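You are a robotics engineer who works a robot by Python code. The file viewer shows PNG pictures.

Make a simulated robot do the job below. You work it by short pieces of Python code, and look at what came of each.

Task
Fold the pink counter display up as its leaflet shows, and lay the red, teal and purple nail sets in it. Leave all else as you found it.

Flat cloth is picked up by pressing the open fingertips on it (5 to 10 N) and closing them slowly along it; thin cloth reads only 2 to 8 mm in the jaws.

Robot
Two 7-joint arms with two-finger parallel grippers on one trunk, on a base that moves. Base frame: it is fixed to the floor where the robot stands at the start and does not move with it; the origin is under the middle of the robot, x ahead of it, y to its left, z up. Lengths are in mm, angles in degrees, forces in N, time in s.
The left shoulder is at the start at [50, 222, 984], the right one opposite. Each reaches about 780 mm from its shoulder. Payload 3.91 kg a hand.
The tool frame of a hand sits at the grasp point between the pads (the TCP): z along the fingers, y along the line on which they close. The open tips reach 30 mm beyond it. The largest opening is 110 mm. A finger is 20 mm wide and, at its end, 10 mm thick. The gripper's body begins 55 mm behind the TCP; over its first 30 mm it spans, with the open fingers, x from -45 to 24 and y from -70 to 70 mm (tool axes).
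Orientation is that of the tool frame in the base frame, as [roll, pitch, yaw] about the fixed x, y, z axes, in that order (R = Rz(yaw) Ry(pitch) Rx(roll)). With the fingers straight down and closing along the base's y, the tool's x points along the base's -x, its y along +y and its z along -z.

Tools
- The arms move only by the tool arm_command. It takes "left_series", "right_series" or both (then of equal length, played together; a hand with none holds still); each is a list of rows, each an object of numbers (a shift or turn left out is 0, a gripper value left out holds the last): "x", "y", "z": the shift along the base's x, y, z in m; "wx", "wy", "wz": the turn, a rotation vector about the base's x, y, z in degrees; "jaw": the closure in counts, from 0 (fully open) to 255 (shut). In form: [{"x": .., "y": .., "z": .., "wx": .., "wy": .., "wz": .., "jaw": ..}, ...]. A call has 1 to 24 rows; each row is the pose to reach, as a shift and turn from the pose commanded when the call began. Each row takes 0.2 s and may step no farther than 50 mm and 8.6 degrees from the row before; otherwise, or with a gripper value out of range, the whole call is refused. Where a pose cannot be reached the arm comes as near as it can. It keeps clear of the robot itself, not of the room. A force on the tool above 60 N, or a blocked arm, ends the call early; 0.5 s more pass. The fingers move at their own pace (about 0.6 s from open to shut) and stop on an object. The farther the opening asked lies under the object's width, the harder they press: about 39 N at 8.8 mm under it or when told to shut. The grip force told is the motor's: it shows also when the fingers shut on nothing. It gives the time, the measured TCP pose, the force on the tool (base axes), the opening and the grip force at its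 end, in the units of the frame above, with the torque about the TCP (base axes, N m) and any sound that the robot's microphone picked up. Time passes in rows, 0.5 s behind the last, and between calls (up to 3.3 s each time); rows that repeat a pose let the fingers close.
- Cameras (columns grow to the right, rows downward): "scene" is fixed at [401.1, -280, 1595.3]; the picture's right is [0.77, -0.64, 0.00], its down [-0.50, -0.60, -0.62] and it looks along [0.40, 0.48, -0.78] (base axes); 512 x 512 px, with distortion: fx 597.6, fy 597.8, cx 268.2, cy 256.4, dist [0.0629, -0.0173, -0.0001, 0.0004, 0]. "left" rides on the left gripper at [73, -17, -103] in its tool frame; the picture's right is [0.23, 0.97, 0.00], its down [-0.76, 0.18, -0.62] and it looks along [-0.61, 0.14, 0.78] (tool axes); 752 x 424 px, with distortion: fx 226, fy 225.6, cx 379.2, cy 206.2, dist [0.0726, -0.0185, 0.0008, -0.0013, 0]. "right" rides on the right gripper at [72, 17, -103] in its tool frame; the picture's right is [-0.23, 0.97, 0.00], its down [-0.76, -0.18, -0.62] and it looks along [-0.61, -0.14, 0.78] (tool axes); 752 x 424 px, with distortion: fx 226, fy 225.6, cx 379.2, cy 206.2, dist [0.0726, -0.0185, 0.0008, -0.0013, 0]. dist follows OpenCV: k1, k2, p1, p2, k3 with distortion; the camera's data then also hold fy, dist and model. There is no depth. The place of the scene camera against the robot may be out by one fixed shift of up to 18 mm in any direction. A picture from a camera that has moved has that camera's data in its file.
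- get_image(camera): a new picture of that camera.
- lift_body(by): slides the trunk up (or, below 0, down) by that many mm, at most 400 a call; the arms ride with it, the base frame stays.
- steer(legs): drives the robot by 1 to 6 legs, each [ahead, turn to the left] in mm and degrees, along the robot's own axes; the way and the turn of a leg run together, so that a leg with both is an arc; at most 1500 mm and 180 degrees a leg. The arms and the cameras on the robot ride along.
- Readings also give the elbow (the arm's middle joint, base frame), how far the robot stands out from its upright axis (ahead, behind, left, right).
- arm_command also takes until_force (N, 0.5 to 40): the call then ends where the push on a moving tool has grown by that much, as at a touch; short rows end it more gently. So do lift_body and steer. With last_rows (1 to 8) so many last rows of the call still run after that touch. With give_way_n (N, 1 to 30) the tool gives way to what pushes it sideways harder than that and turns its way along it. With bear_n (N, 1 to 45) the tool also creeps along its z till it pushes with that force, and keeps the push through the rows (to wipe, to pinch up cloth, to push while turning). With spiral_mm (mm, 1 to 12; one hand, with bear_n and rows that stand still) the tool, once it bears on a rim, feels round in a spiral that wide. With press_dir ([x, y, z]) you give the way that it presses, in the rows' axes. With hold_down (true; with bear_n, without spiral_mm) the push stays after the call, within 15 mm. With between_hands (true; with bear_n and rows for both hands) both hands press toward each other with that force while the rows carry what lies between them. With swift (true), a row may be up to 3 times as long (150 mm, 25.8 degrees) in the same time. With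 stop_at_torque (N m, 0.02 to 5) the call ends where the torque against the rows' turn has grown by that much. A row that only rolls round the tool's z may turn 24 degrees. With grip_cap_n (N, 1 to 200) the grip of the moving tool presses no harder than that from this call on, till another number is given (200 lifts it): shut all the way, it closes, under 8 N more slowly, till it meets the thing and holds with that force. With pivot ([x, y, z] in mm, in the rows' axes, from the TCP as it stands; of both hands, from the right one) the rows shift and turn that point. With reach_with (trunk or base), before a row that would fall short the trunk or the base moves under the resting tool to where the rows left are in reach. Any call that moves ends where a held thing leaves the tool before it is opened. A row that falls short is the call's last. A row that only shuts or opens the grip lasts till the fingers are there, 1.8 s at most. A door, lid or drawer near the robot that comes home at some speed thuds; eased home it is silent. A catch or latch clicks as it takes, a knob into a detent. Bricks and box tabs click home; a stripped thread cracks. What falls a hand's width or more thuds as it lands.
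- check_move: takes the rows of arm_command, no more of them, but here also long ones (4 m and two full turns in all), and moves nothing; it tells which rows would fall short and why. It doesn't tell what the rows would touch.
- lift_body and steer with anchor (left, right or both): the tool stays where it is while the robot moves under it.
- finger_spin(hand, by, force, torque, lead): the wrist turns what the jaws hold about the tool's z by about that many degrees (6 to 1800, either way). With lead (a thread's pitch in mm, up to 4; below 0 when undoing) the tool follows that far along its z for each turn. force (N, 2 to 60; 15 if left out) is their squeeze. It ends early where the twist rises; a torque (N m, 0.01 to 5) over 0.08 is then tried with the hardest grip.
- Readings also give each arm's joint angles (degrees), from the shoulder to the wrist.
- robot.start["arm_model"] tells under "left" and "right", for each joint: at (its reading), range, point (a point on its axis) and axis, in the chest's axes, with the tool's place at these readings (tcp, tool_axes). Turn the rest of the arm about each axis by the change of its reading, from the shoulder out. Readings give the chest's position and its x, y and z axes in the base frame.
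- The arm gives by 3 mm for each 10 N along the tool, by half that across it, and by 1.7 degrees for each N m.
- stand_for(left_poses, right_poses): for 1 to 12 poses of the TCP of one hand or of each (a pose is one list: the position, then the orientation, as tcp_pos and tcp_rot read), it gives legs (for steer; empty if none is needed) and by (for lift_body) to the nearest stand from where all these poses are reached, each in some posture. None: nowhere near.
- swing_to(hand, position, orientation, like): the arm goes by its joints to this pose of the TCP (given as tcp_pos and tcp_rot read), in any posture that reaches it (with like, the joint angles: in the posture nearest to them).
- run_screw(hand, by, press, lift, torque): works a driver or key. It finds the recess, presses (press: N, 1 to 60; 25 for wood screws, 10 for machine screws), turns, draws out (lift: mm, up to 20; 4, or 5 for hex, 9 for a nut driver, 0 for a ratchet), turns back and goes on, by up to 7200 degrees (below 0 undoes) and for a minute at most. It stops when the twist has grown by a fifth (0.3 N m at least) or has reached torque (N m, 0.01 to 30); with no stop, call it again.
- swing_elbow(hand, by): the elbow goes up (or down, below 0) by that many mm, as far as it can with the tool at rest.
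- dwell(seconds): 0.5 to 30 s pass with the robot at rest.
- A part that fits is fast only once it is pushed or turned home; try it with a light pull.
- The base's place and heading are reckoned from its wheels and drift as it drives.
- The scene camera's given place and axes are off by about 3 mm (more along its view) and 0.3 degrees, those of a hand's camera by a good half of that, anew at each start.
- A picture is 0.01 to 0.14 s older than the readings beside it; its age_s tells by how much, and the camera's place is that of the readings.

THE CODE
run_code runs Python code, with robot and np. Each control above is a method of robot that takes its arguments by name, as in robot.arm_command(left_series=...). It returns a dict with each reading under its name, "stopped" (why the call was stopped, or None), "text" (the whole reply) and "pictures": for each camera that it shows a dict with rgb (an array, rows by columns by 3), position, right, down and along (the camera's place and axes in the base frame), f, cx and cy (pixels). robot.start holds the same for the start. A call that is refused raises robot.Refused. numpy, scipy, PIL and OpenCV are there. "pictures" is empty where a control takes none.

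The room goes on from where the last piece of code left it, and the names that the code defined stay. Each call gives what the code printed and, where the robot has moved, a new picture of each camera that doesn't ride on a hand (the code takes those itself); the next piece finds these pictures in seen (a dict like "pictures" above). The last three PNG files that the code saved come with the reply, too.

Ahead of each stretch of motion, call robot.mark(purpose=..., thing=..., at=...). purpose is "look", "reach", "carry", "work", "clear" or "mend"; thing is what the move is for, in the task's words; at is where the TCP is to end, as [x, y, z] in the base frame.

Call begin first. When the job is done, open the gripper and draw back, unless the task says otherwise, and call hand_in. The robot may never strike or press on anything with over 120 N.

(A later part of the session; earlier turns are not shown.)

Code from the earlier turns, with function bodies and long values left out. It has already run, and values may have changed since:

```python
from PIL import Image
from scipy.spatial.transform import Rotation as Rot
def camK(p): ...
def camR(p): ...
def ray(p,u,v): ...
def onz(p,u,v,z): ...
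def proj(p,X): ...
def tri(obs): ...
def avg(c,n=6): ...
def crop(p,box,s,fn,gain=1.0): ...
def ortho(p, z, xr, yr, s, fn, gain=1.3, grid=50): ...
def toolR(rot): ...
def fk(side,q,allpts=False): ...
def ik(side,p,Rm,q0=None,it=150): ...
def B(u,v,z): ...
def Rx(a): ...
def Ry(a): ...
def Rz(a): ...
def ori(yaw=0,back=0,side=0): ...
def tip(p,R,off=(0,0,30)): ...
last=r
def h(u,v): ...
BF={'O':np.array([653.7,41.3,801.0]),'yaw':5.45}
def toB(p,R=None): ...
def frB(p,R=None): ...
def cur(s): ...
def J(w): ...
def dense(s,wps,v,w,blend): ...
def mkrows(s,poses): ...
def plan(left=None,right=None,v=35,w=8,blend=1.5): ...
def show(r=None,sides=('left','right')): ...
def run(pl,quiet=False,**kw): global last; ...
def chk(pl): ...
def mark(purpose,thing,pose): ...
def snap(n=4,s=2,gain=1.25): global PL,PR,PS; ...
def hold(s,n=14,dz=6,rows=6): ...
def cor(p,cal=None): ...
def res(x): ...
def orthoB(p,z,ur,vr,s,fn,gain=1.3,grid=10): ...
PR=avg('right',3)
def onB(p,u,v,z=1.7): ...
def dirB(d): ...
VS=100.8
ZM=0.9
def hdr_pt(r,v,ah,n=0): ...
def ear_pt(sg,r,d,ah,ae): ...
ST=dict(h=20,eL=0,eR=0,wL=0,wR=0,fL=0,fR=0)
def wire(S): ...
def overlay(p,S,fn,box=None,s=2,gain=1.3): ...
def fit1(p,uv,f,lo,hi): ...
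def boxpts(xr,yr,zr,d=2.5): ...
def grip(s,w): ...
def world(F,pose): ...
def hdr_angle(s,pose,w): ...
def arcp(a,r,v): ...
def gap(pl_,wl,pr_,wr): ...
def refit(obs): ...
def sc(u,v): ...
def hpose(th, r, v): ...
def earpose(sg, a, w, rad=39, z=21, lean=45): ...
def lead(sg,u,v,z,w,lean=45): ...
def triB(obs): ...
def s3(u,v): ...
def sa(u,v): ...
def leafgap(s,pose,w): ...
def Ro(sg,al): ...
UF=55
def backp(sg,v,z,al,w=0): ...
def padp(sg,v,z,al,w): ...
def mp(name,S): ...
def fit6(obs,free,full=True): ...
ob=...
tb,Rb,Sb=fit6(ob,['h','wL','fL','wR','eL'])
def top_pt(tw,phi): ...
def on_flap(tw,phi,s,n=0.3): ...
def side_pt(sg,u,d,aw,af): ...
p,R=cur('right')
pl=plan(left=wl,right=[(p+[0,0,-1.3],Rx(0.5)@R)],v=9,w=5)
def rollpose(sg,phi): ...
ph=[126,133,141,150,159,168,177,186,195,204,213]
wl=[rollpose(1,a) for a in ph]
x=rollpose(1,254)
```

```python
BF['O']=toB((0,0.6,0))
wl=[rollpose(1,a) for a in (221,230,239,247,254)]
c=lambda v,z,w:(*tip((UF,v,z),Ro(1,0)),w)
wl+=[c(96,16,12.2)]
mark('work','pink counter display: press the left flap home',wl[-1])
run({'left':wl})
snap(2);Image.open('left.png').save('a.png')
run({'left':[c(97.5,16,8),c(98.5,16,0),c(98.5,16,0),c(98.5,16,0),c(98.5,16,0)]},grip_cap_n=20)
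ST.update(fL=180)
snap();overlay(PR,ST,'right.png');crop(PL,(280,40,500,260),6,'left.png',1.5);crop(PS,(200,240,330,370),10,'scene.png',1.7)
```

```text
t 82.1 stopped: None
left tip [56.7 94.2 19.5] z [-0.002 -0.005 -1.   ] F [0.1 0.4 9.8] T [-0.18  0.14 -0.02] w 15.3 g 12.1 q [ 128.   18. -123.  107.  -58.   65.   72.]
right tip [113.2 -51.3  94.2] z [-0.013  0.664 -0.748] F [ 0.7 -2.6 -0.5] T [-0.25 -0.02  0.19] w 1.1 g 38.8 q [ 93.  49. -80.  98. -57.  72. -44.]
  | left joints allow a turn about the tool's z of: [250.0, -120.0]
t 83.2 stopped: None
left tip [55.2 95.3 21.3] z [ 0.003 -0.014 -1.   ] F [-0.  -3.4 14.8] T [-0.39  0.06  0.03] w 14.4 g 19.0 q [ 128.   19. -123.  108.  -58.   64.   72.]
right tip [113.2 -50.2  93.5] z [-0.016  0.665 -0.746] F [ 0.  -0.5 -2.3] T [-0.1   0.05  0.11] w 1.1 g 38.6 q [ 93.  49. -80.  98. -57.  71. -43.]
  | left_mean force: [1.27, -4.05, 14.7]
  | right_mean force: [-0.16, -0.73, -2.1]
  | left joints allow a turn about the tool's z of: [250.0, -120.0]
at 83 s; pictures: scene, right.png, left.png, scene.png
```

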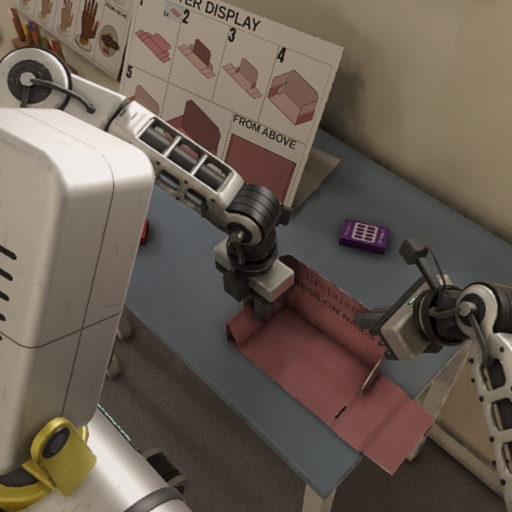

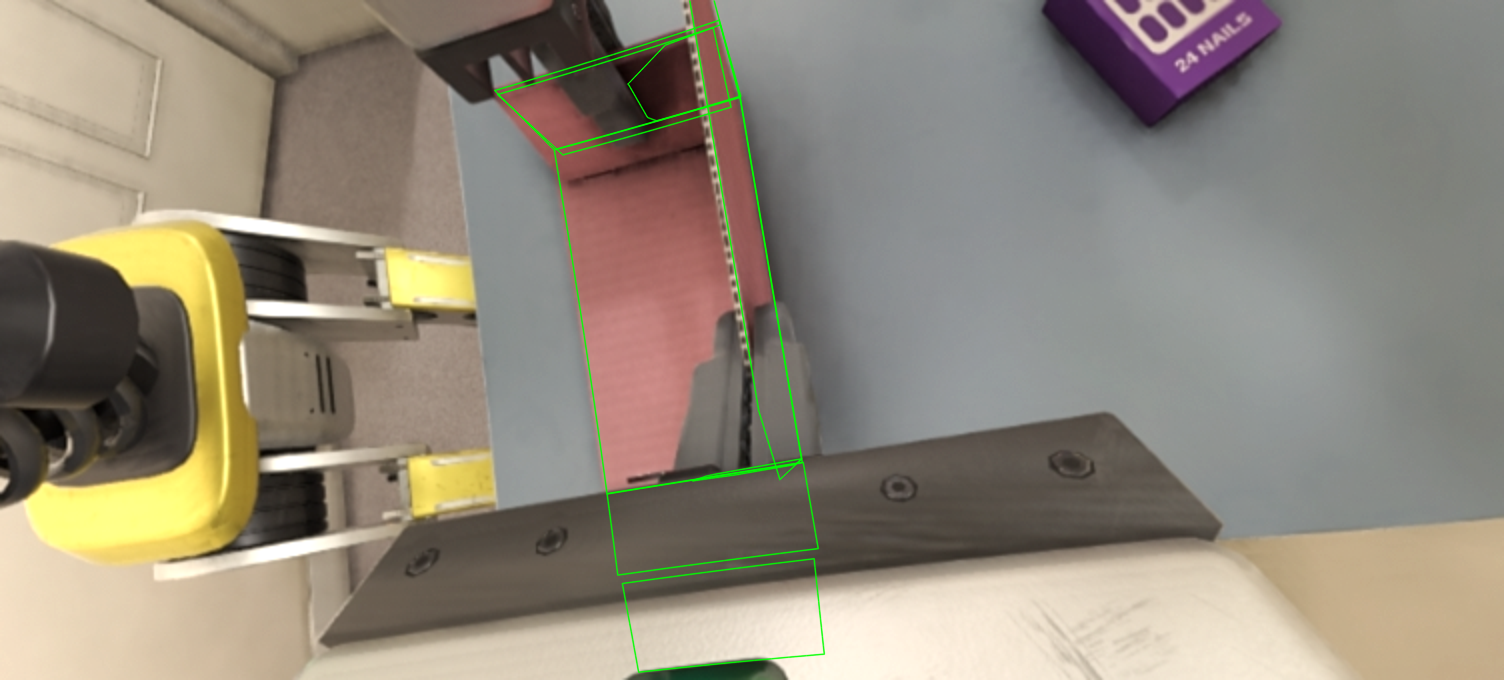

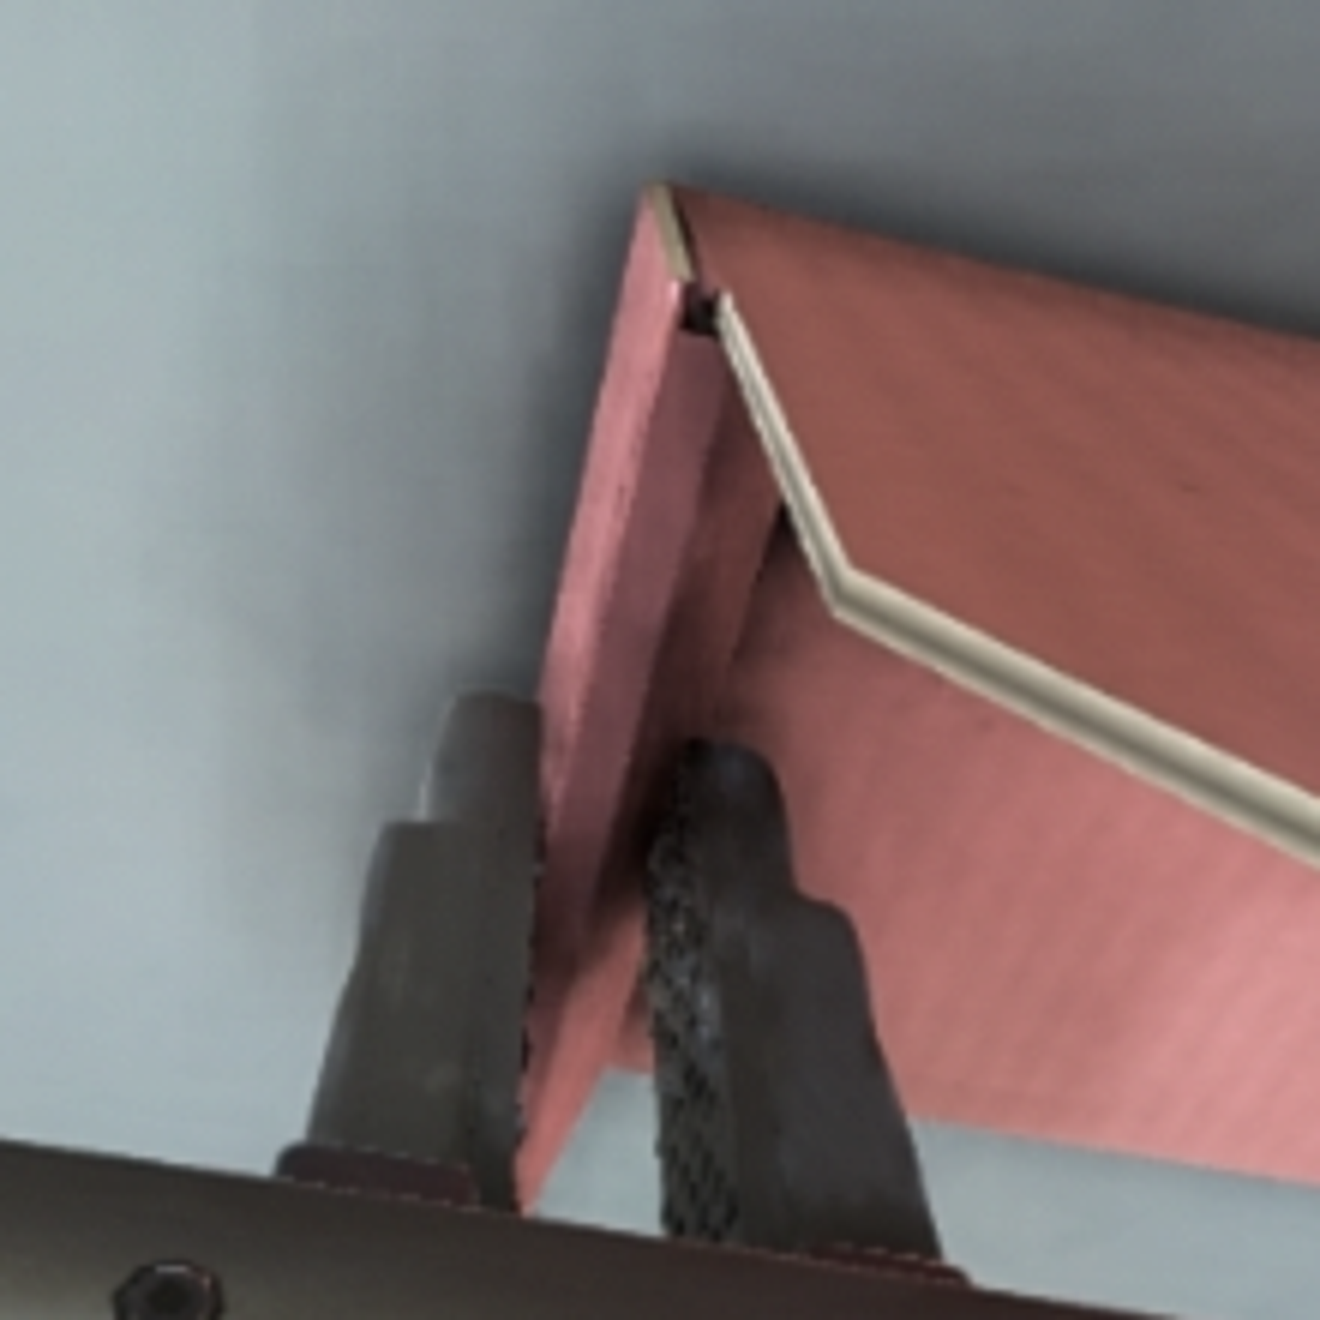

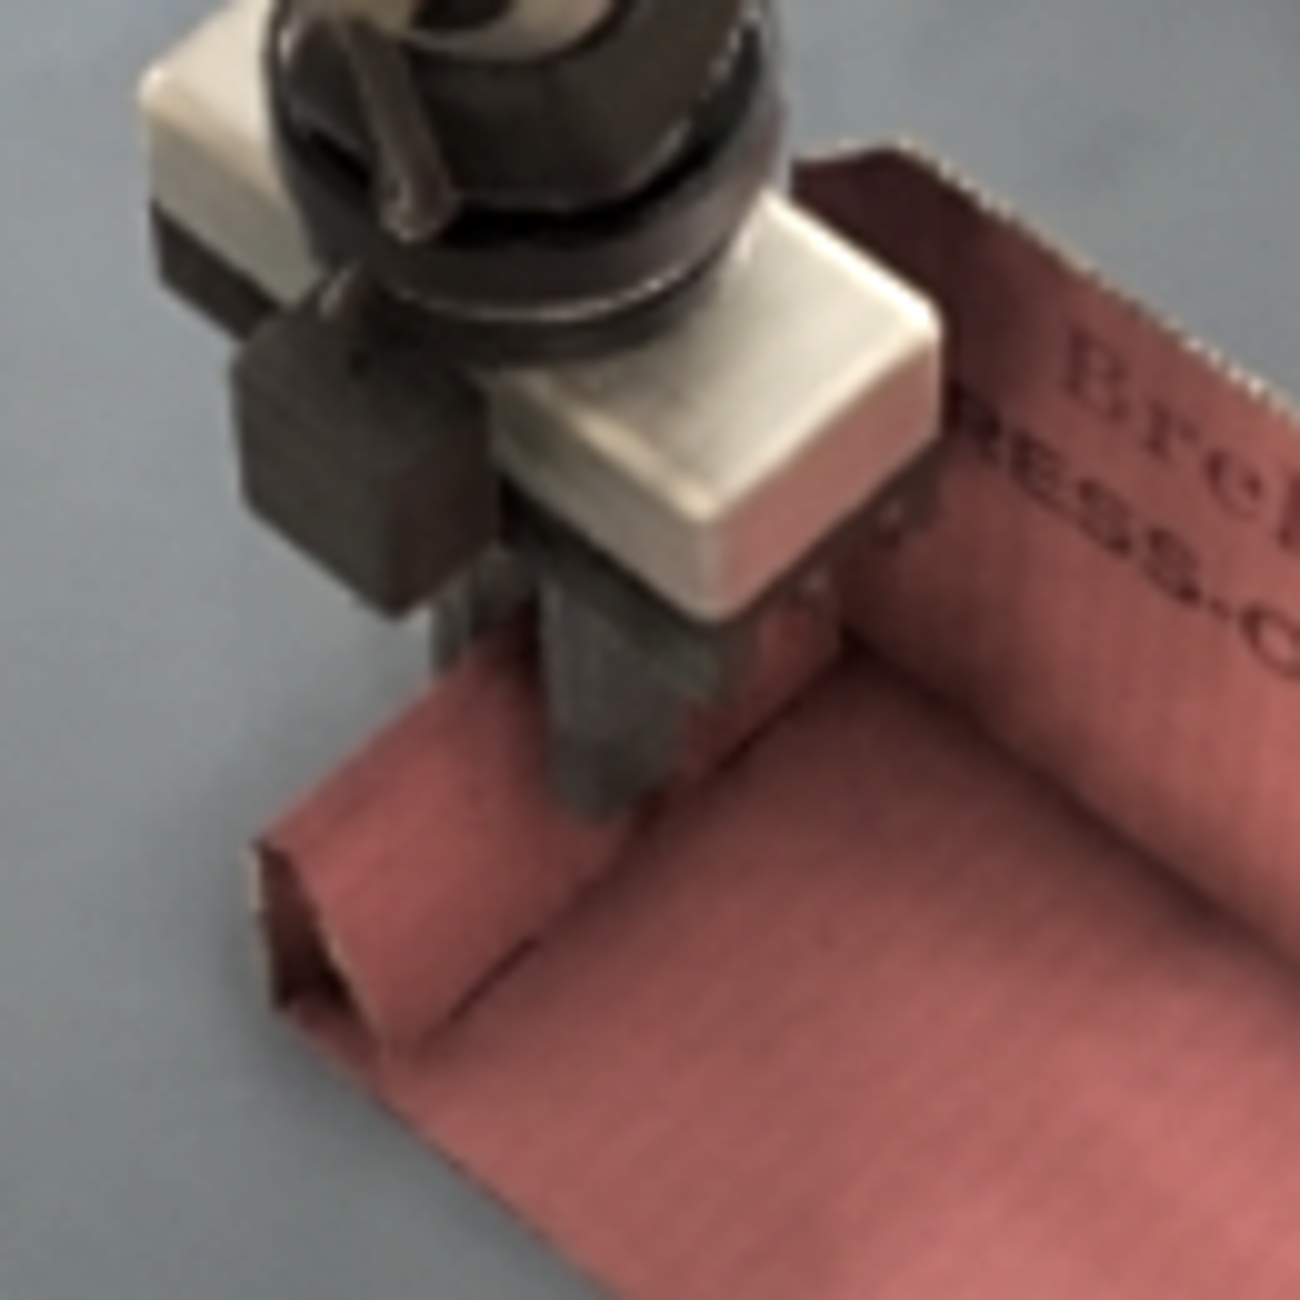

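```python
REF={}
def mkrows(s,poses):
    p0,R0=REF.get(s) or cur(s);Q=Rz(BF['yaw']);rows=[]
    for ps in poses:
        d=Q@(ps[0]-p0)/1000;rv=Q@np.degrees(Rot.from_matrix(ps[1]@R0.T).as_rotvec())
        row=dict(x=d[0],y=d[1],z=d[2],wx=rv[0],wy=rv[1],wz=rv[2]);row={k:float(x) for k,x in row.items()}
        if len(ps)>2 and ps[2] is not None: row['jaw']=J(ps[2])
        rows.append(row)
    return rows
REF['left']=tip((53,100,12.5),Ro(1,0))
wl=[c(96,18,17),c(92.5,21,22),c(90,22.5,26)]
mark('mend','pink counter display: ease the left flap',wl[-1])
run({'left':wl},grip_cap_n=25);REF={}
snap(2);crop(PL,(280,40,500,260),6,'left.png',1.5);crop(PS,(200,240,330,370),10,'scene.png',1.7)
```

```text
t 84.4 stopped: None
left tip [55.5 89.6 23.8] z [ 0.     0.009 -1.   ] F [-0.5  2.7 -1.2] T [0.01 0.04 0.03] w 24.3 g 2.3 q [ 128.   17. -122.  106.  -57.   66.   72.]
right tip [114. -52.  96.] z [-0.015  0.669 -0.743] F [ 0.  -3.8  0.7] T [-0.04  0.01  0.15] w 1.1 g 39.0 q [ 93.  50. -80.  98. -57.  71. -44.]
  | left joints allow a turn about the tool's z of: [250.0, -120.0]
at 84 s; pictures: scene, right.png, left.png, scene.png
```

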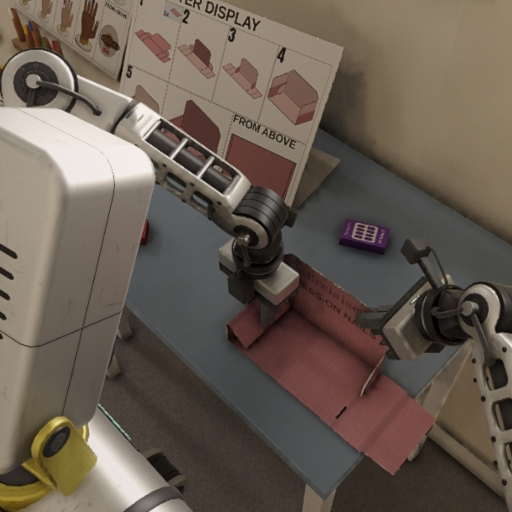

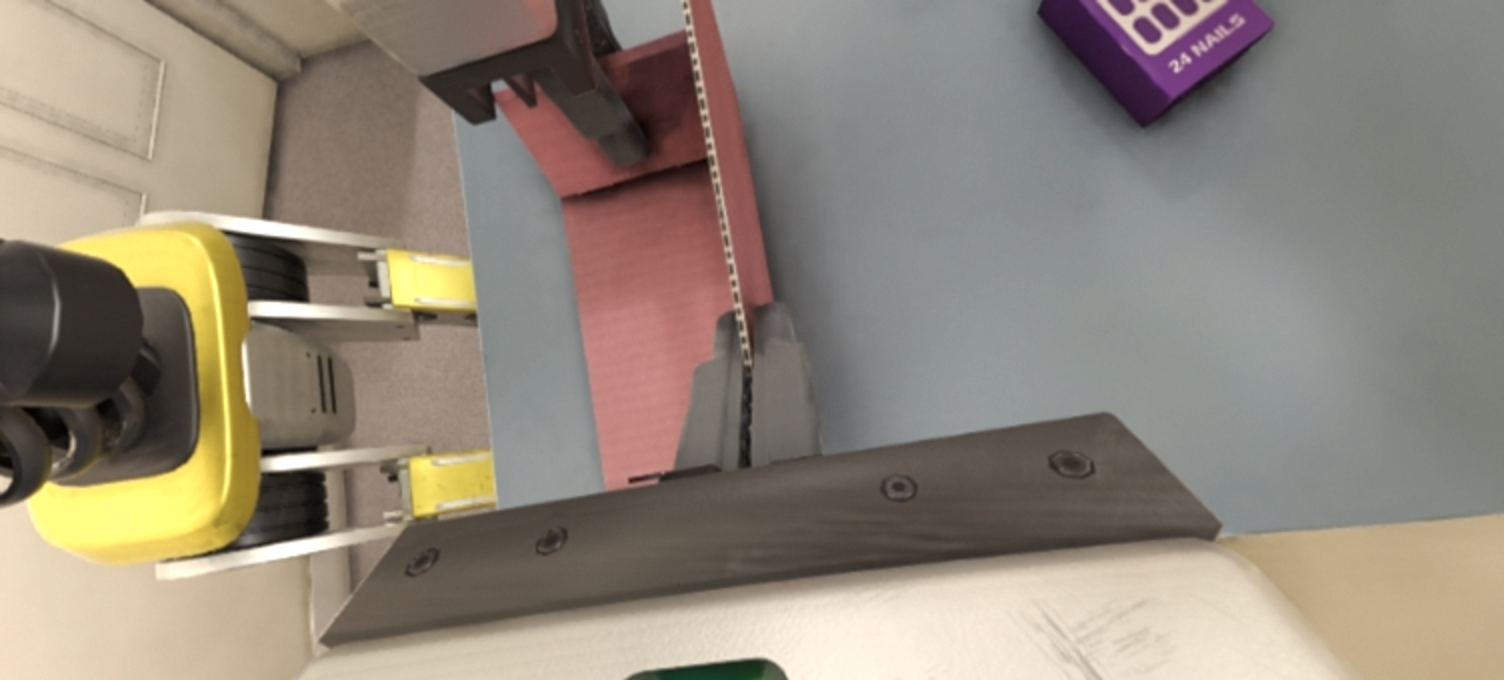

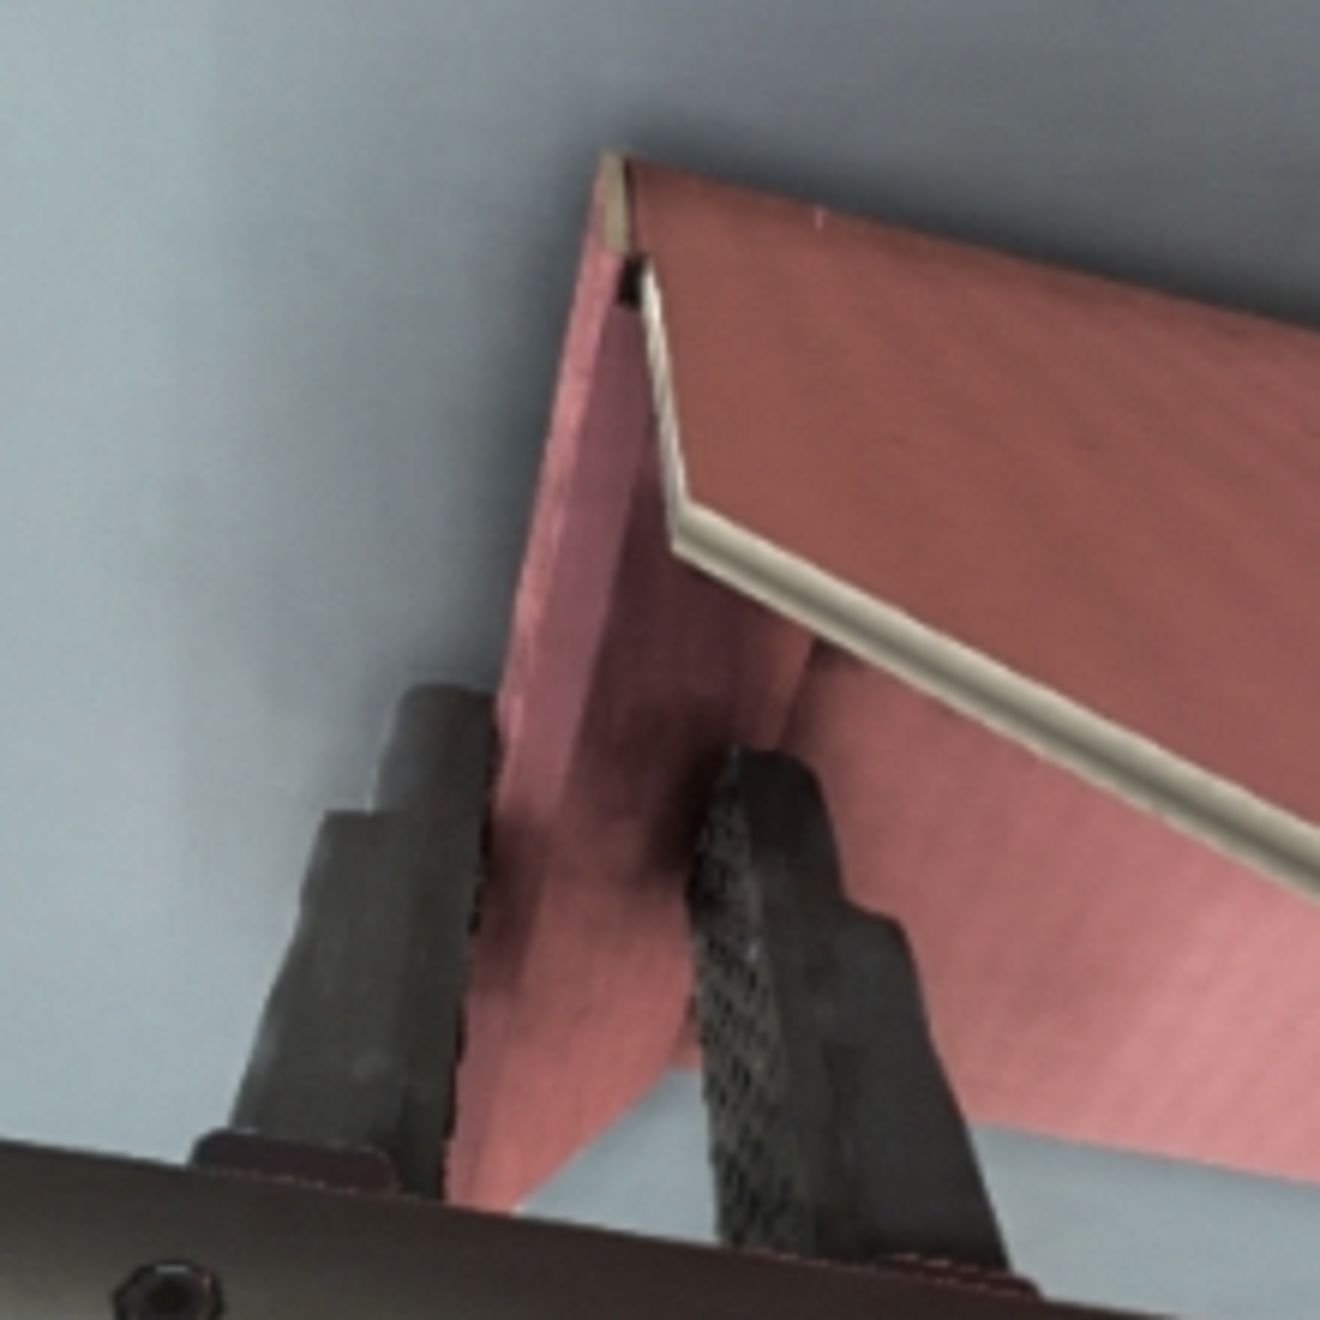

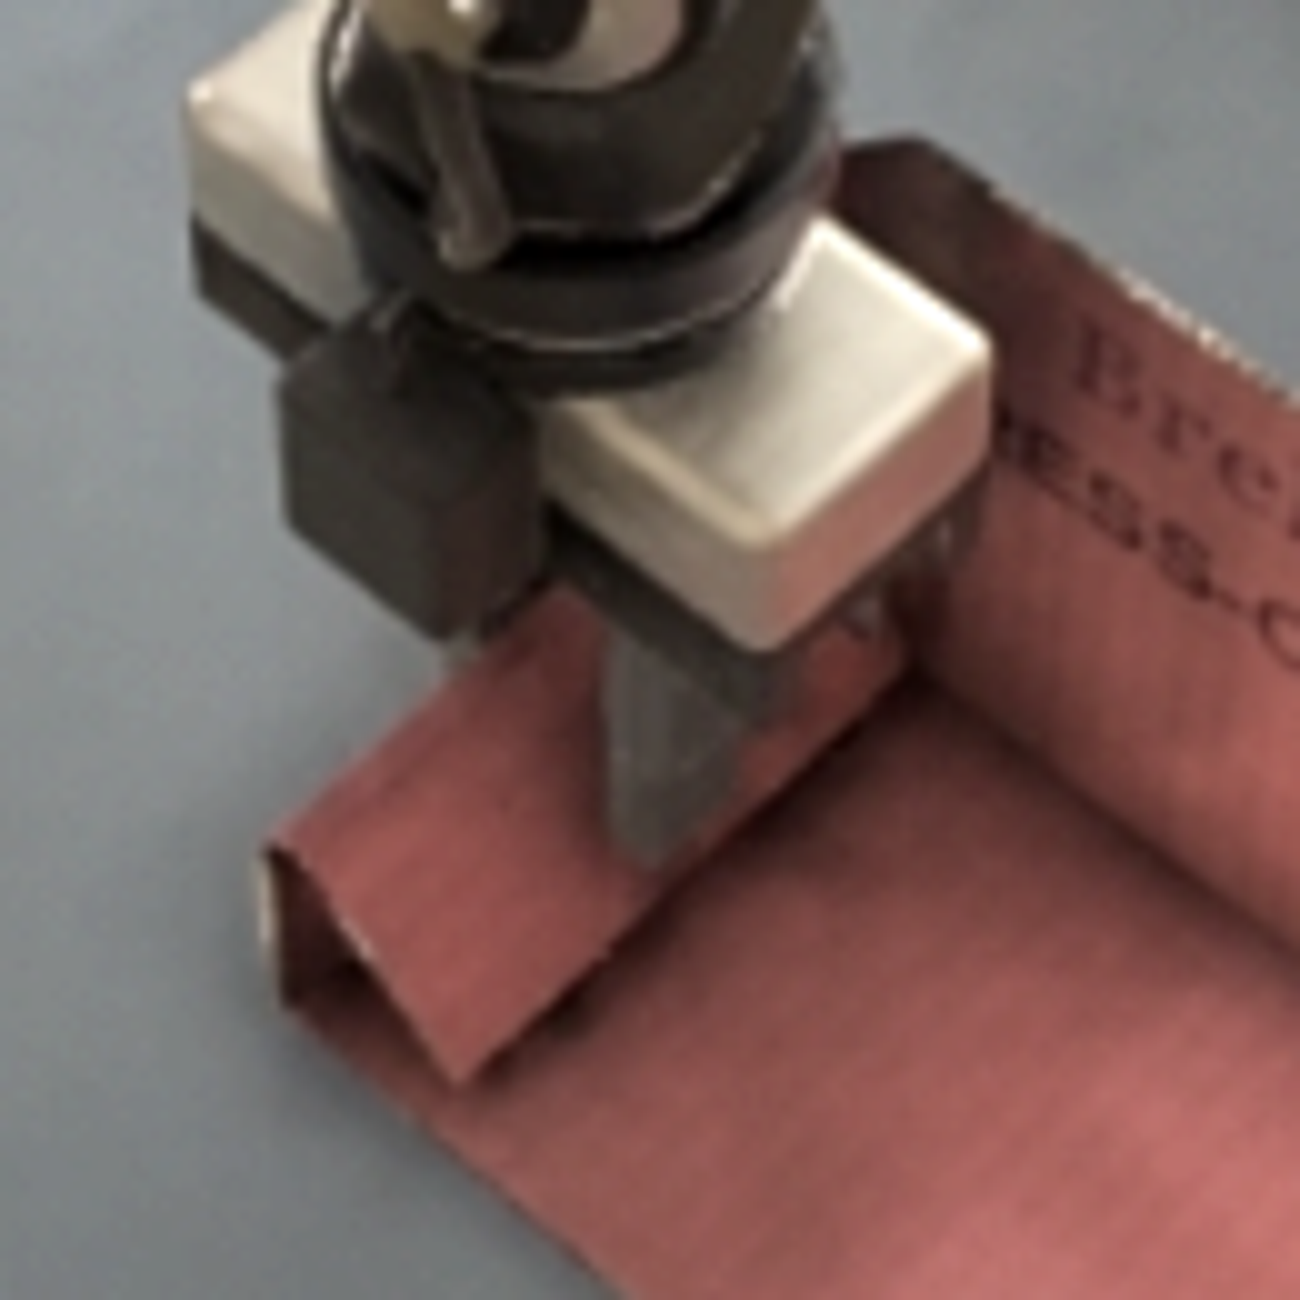

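```python
wl=[c(92.3,24,21),c(94,24.3,17.5),c(95.8,24.6,14),c(97.4,24.8,10.5),c(98.5,25,7),c(98.7,25,0),c(98.7,25,0),c(98.7,25,0)]
mark('work','pink counter display: press the left flap home',wl[-1])
run({'left':wl},grip_cap_n=25)
snap(3);crop(PL,(280,40,500,260),6,'left.png',1.5);crop(PS,(200,240,330,370),10,'scene.png',1.7)
```

```text
t 87.0 stopped: None
left tip [53.9 99.1 24.6] z [-0.002 -0.002 -1.   ] F [ 0.9  1.9 -2.1] T [ 0.06  0.06 -0.03] w 5.6 g 22.3 q [ 129.   19. -123.  107.  -57.   65.   71.]
right tip [114.1 -50.4  95. ] z [-0.014  0.667 -0.745] F [-0.7 -2.6  1.2] T [0.12 0.12 0.17] w 1.1 g 39.2 q [ 93.  49. -80.  98. -57.  71. -43.]
  | left_mean force: [0.2, 1.75, -1.12]
  | right_mean force: [-0.59, -1.68, 0.98]
  | left joints allow a turn about the tool's z of: [250.0, -120.0]
at 87 s; pictures: scene, right.png, left.png, scene.png
```

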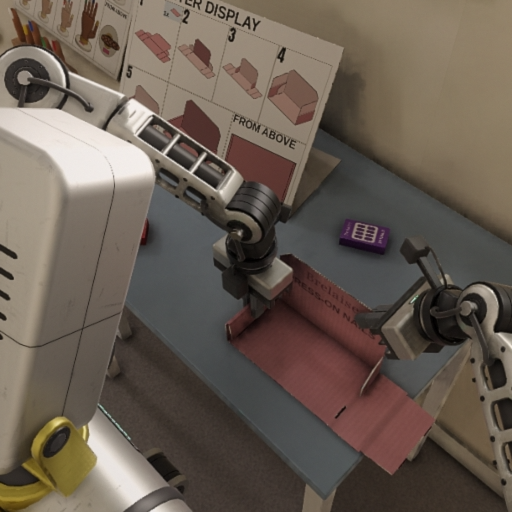

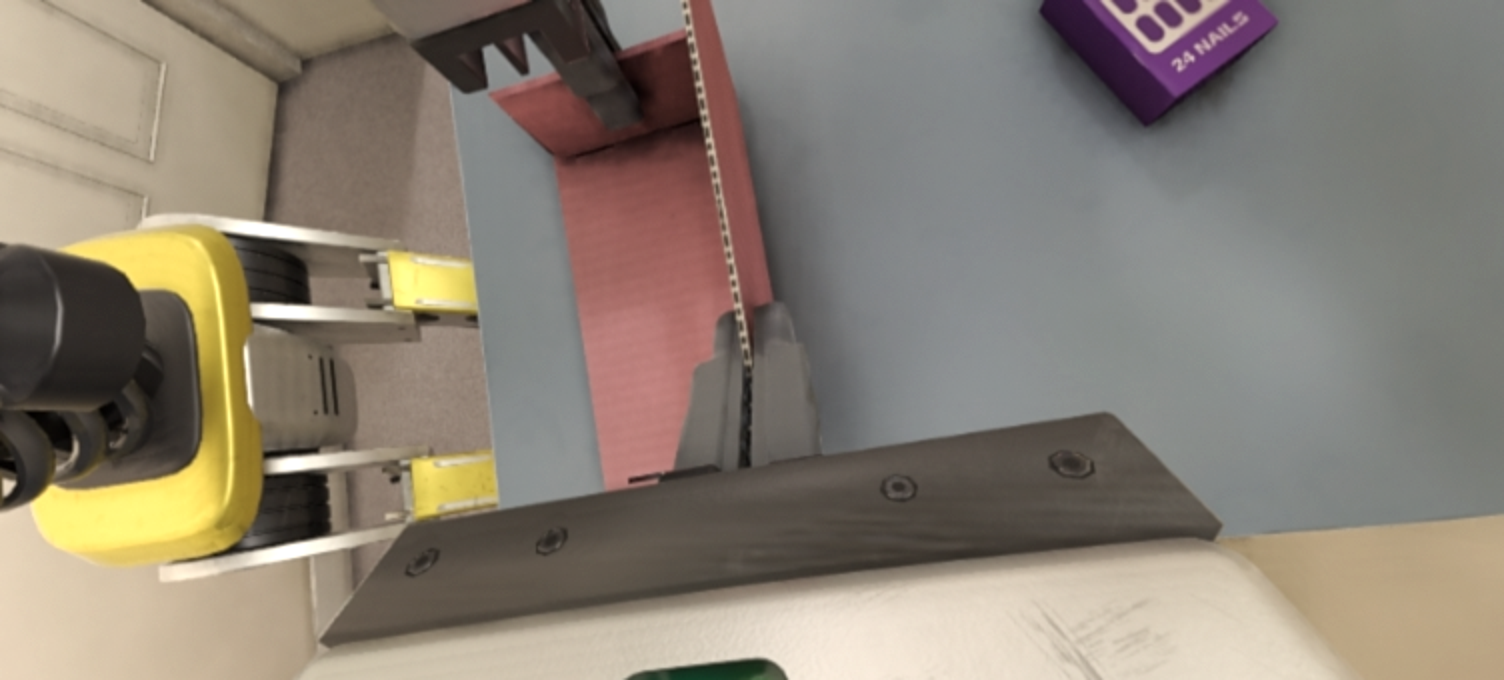

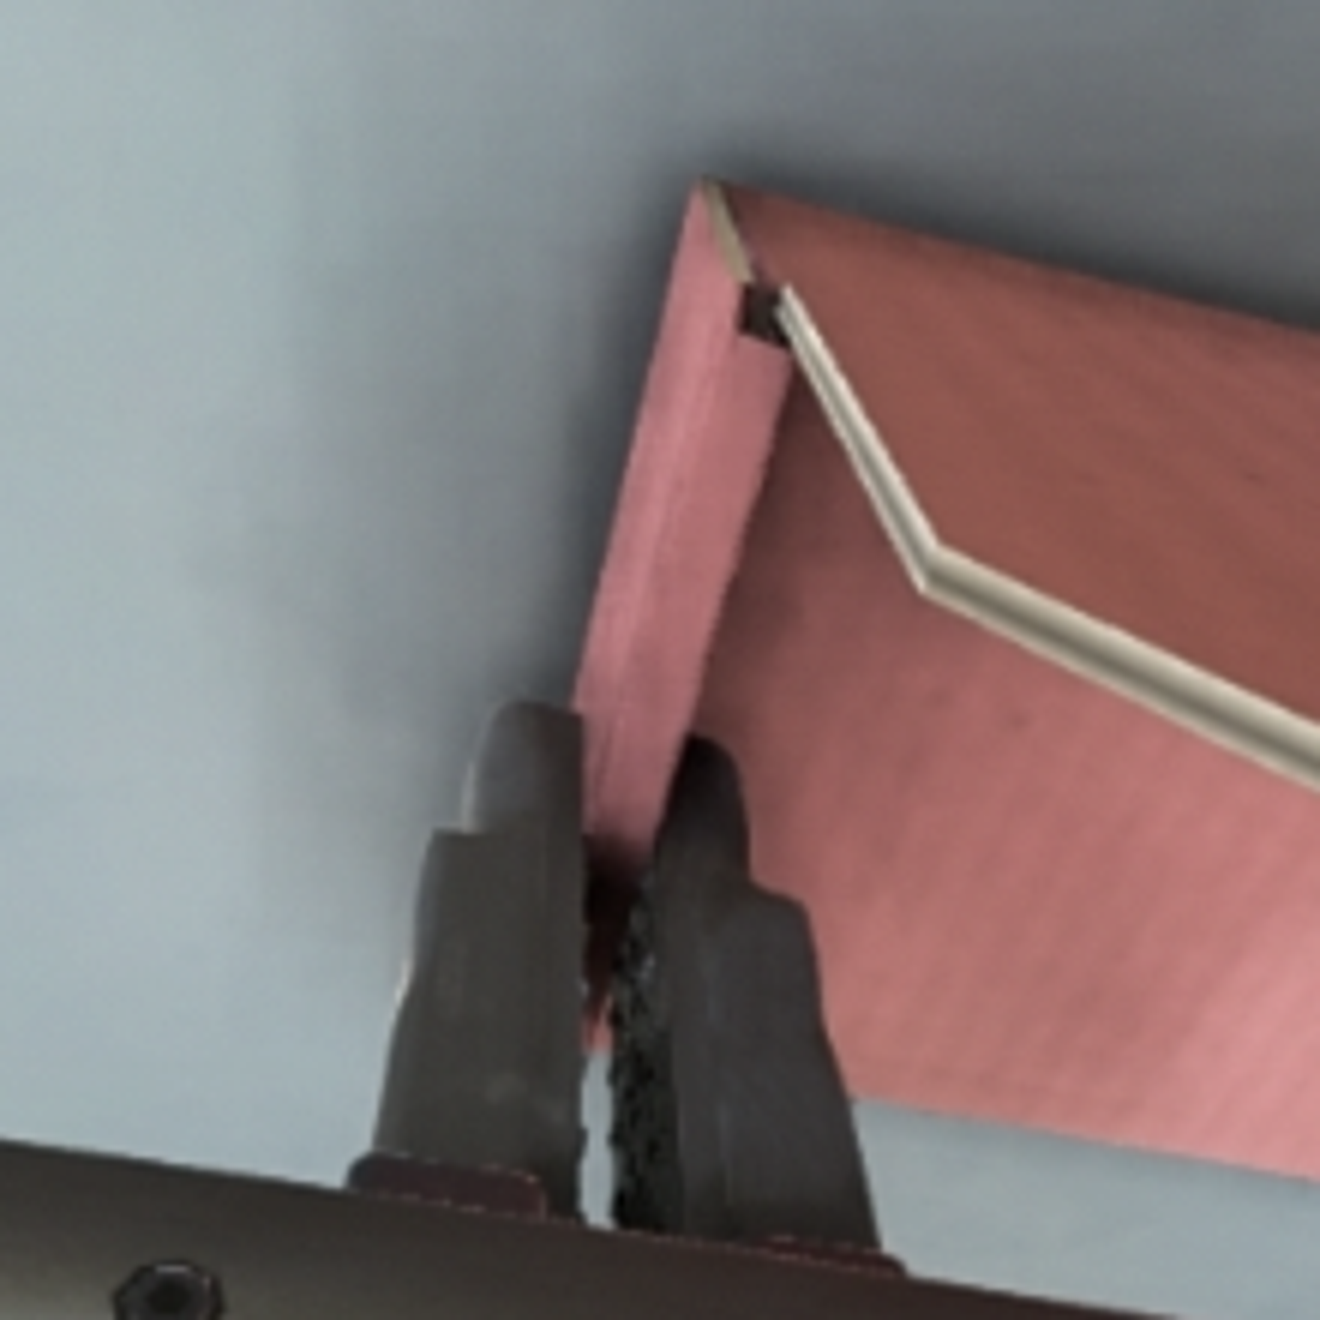

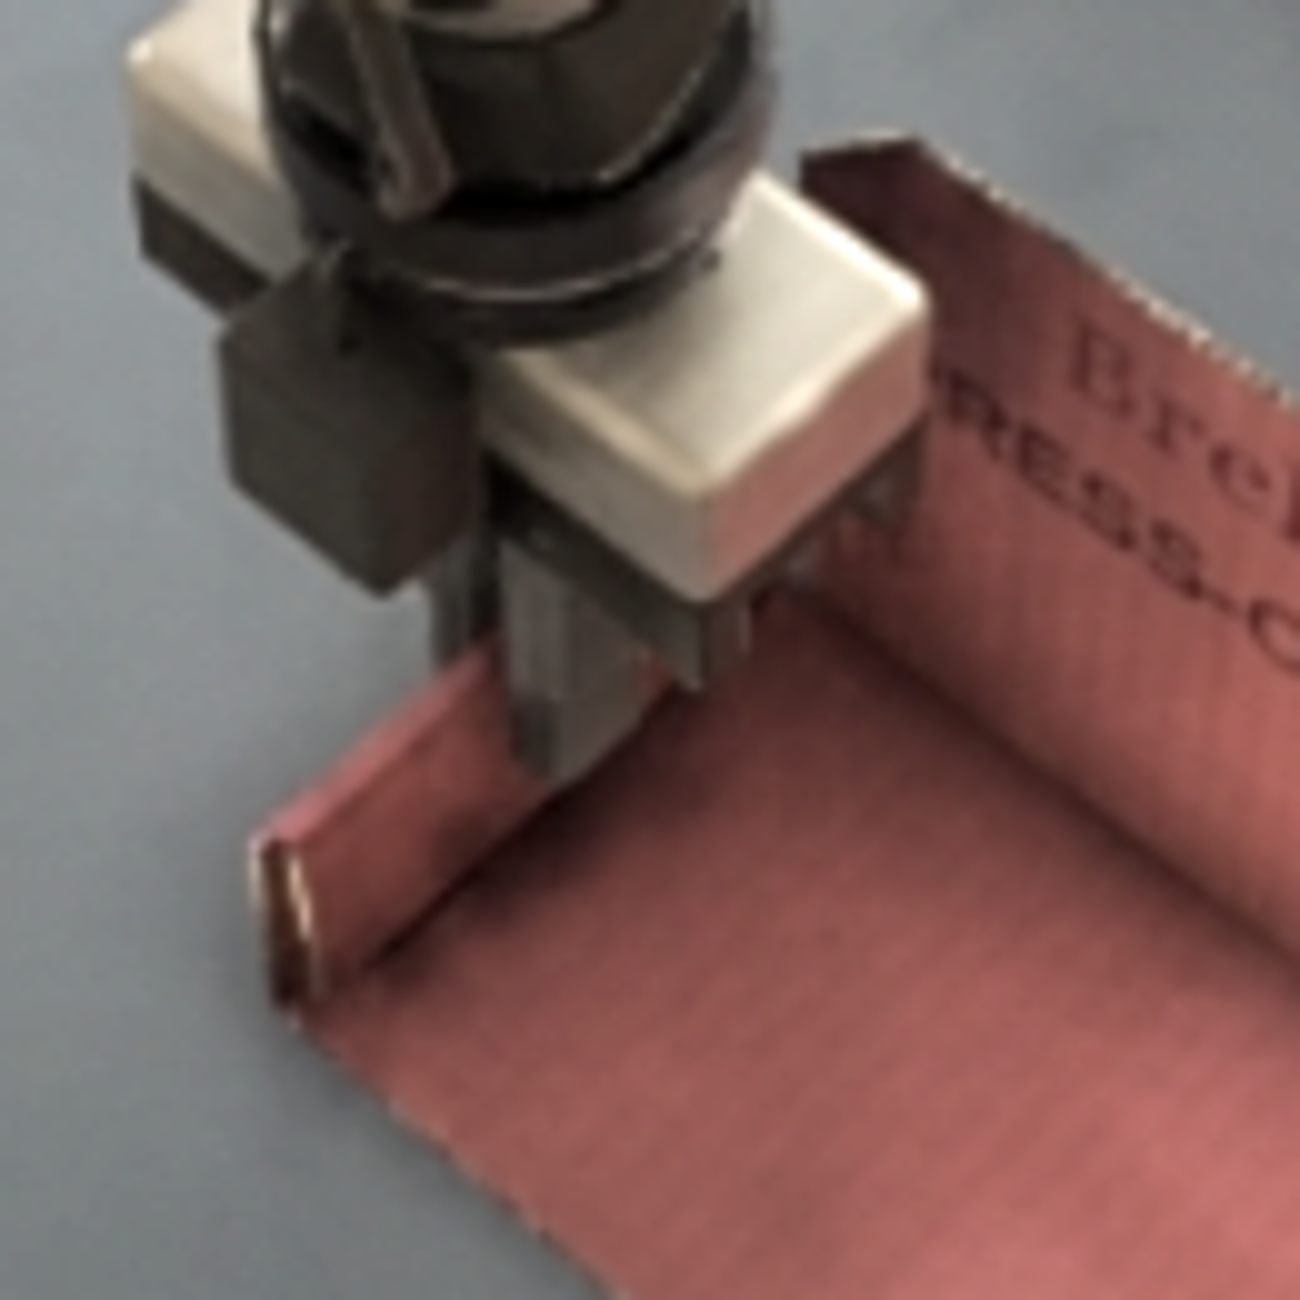

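```python
print(last['text'])
PR=avg('right',10);PR['tcp']=(np.array(last['right_tcp_pos']),toolR(last['right_tcp_rot']));PR['side']='right'
crop(PR,(235,5,365,100),11,'right.png',2.0)
overlay(PR,ST,'a.png',(235,5,365,100),11,2.0)
overlay(PL,ST,'b.png',(340,50,480,190),9,1.6)
```

```text
time: 87.0
left_tcp_pos: [698.0, 115.2, 855.6]
left_tcp_rot: [179.9, 0.1, 7.2]
left_force: [0.7, 2.0, -2.1]
left_mean force: [0.2, 1.75, -1.12]
left_torque: [0.05, 0.07, -0.03]
left_grip_width: 5.6
left_grasp_force: 22.3
left_joint angles: [129.1, 19.2, -123.4, 107.4, -57.0, 65.2, 71.1]
left_elbow: [568.5, 347.7, 1155.2]
right_tcp_pos: [779.3, -45.5, 918.4]
right_tcp_rot: [-178.3, -41.8, 95.8]
right_force: [-0.4, -2.7, 1.2]
right_mean force: [-0.59, -1.68, 0.98]
right_torque: [0.1, 0.13, 0.17]
right_grip_width: 1.1
right_grasp_force: 39.2
right_joint angles: [93.2, 49.4, -80.1, 98.2, -57.1, 71.2, -43.2]
right_elbow: [620.0, -392.5, 996.9]
left joints allow a turn about the tool's z of: [250.0, -120.0]
trunk travel left (down, up): [-227.0, 256.0]
robot x, y, heading: [322.3, 17.7, 5.6]
stands out: [510.0, 293.0, 370.0, 502.0]
chest position: [320.1, 17.0, 983.9]
chest axes: [[0.995, 0.1002, 0.0], [-0.1002, 0.995, 0.0], [0.0, 0.0, 1.0]]
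at 87 s; pictures: right.png, a.png, b.png
```

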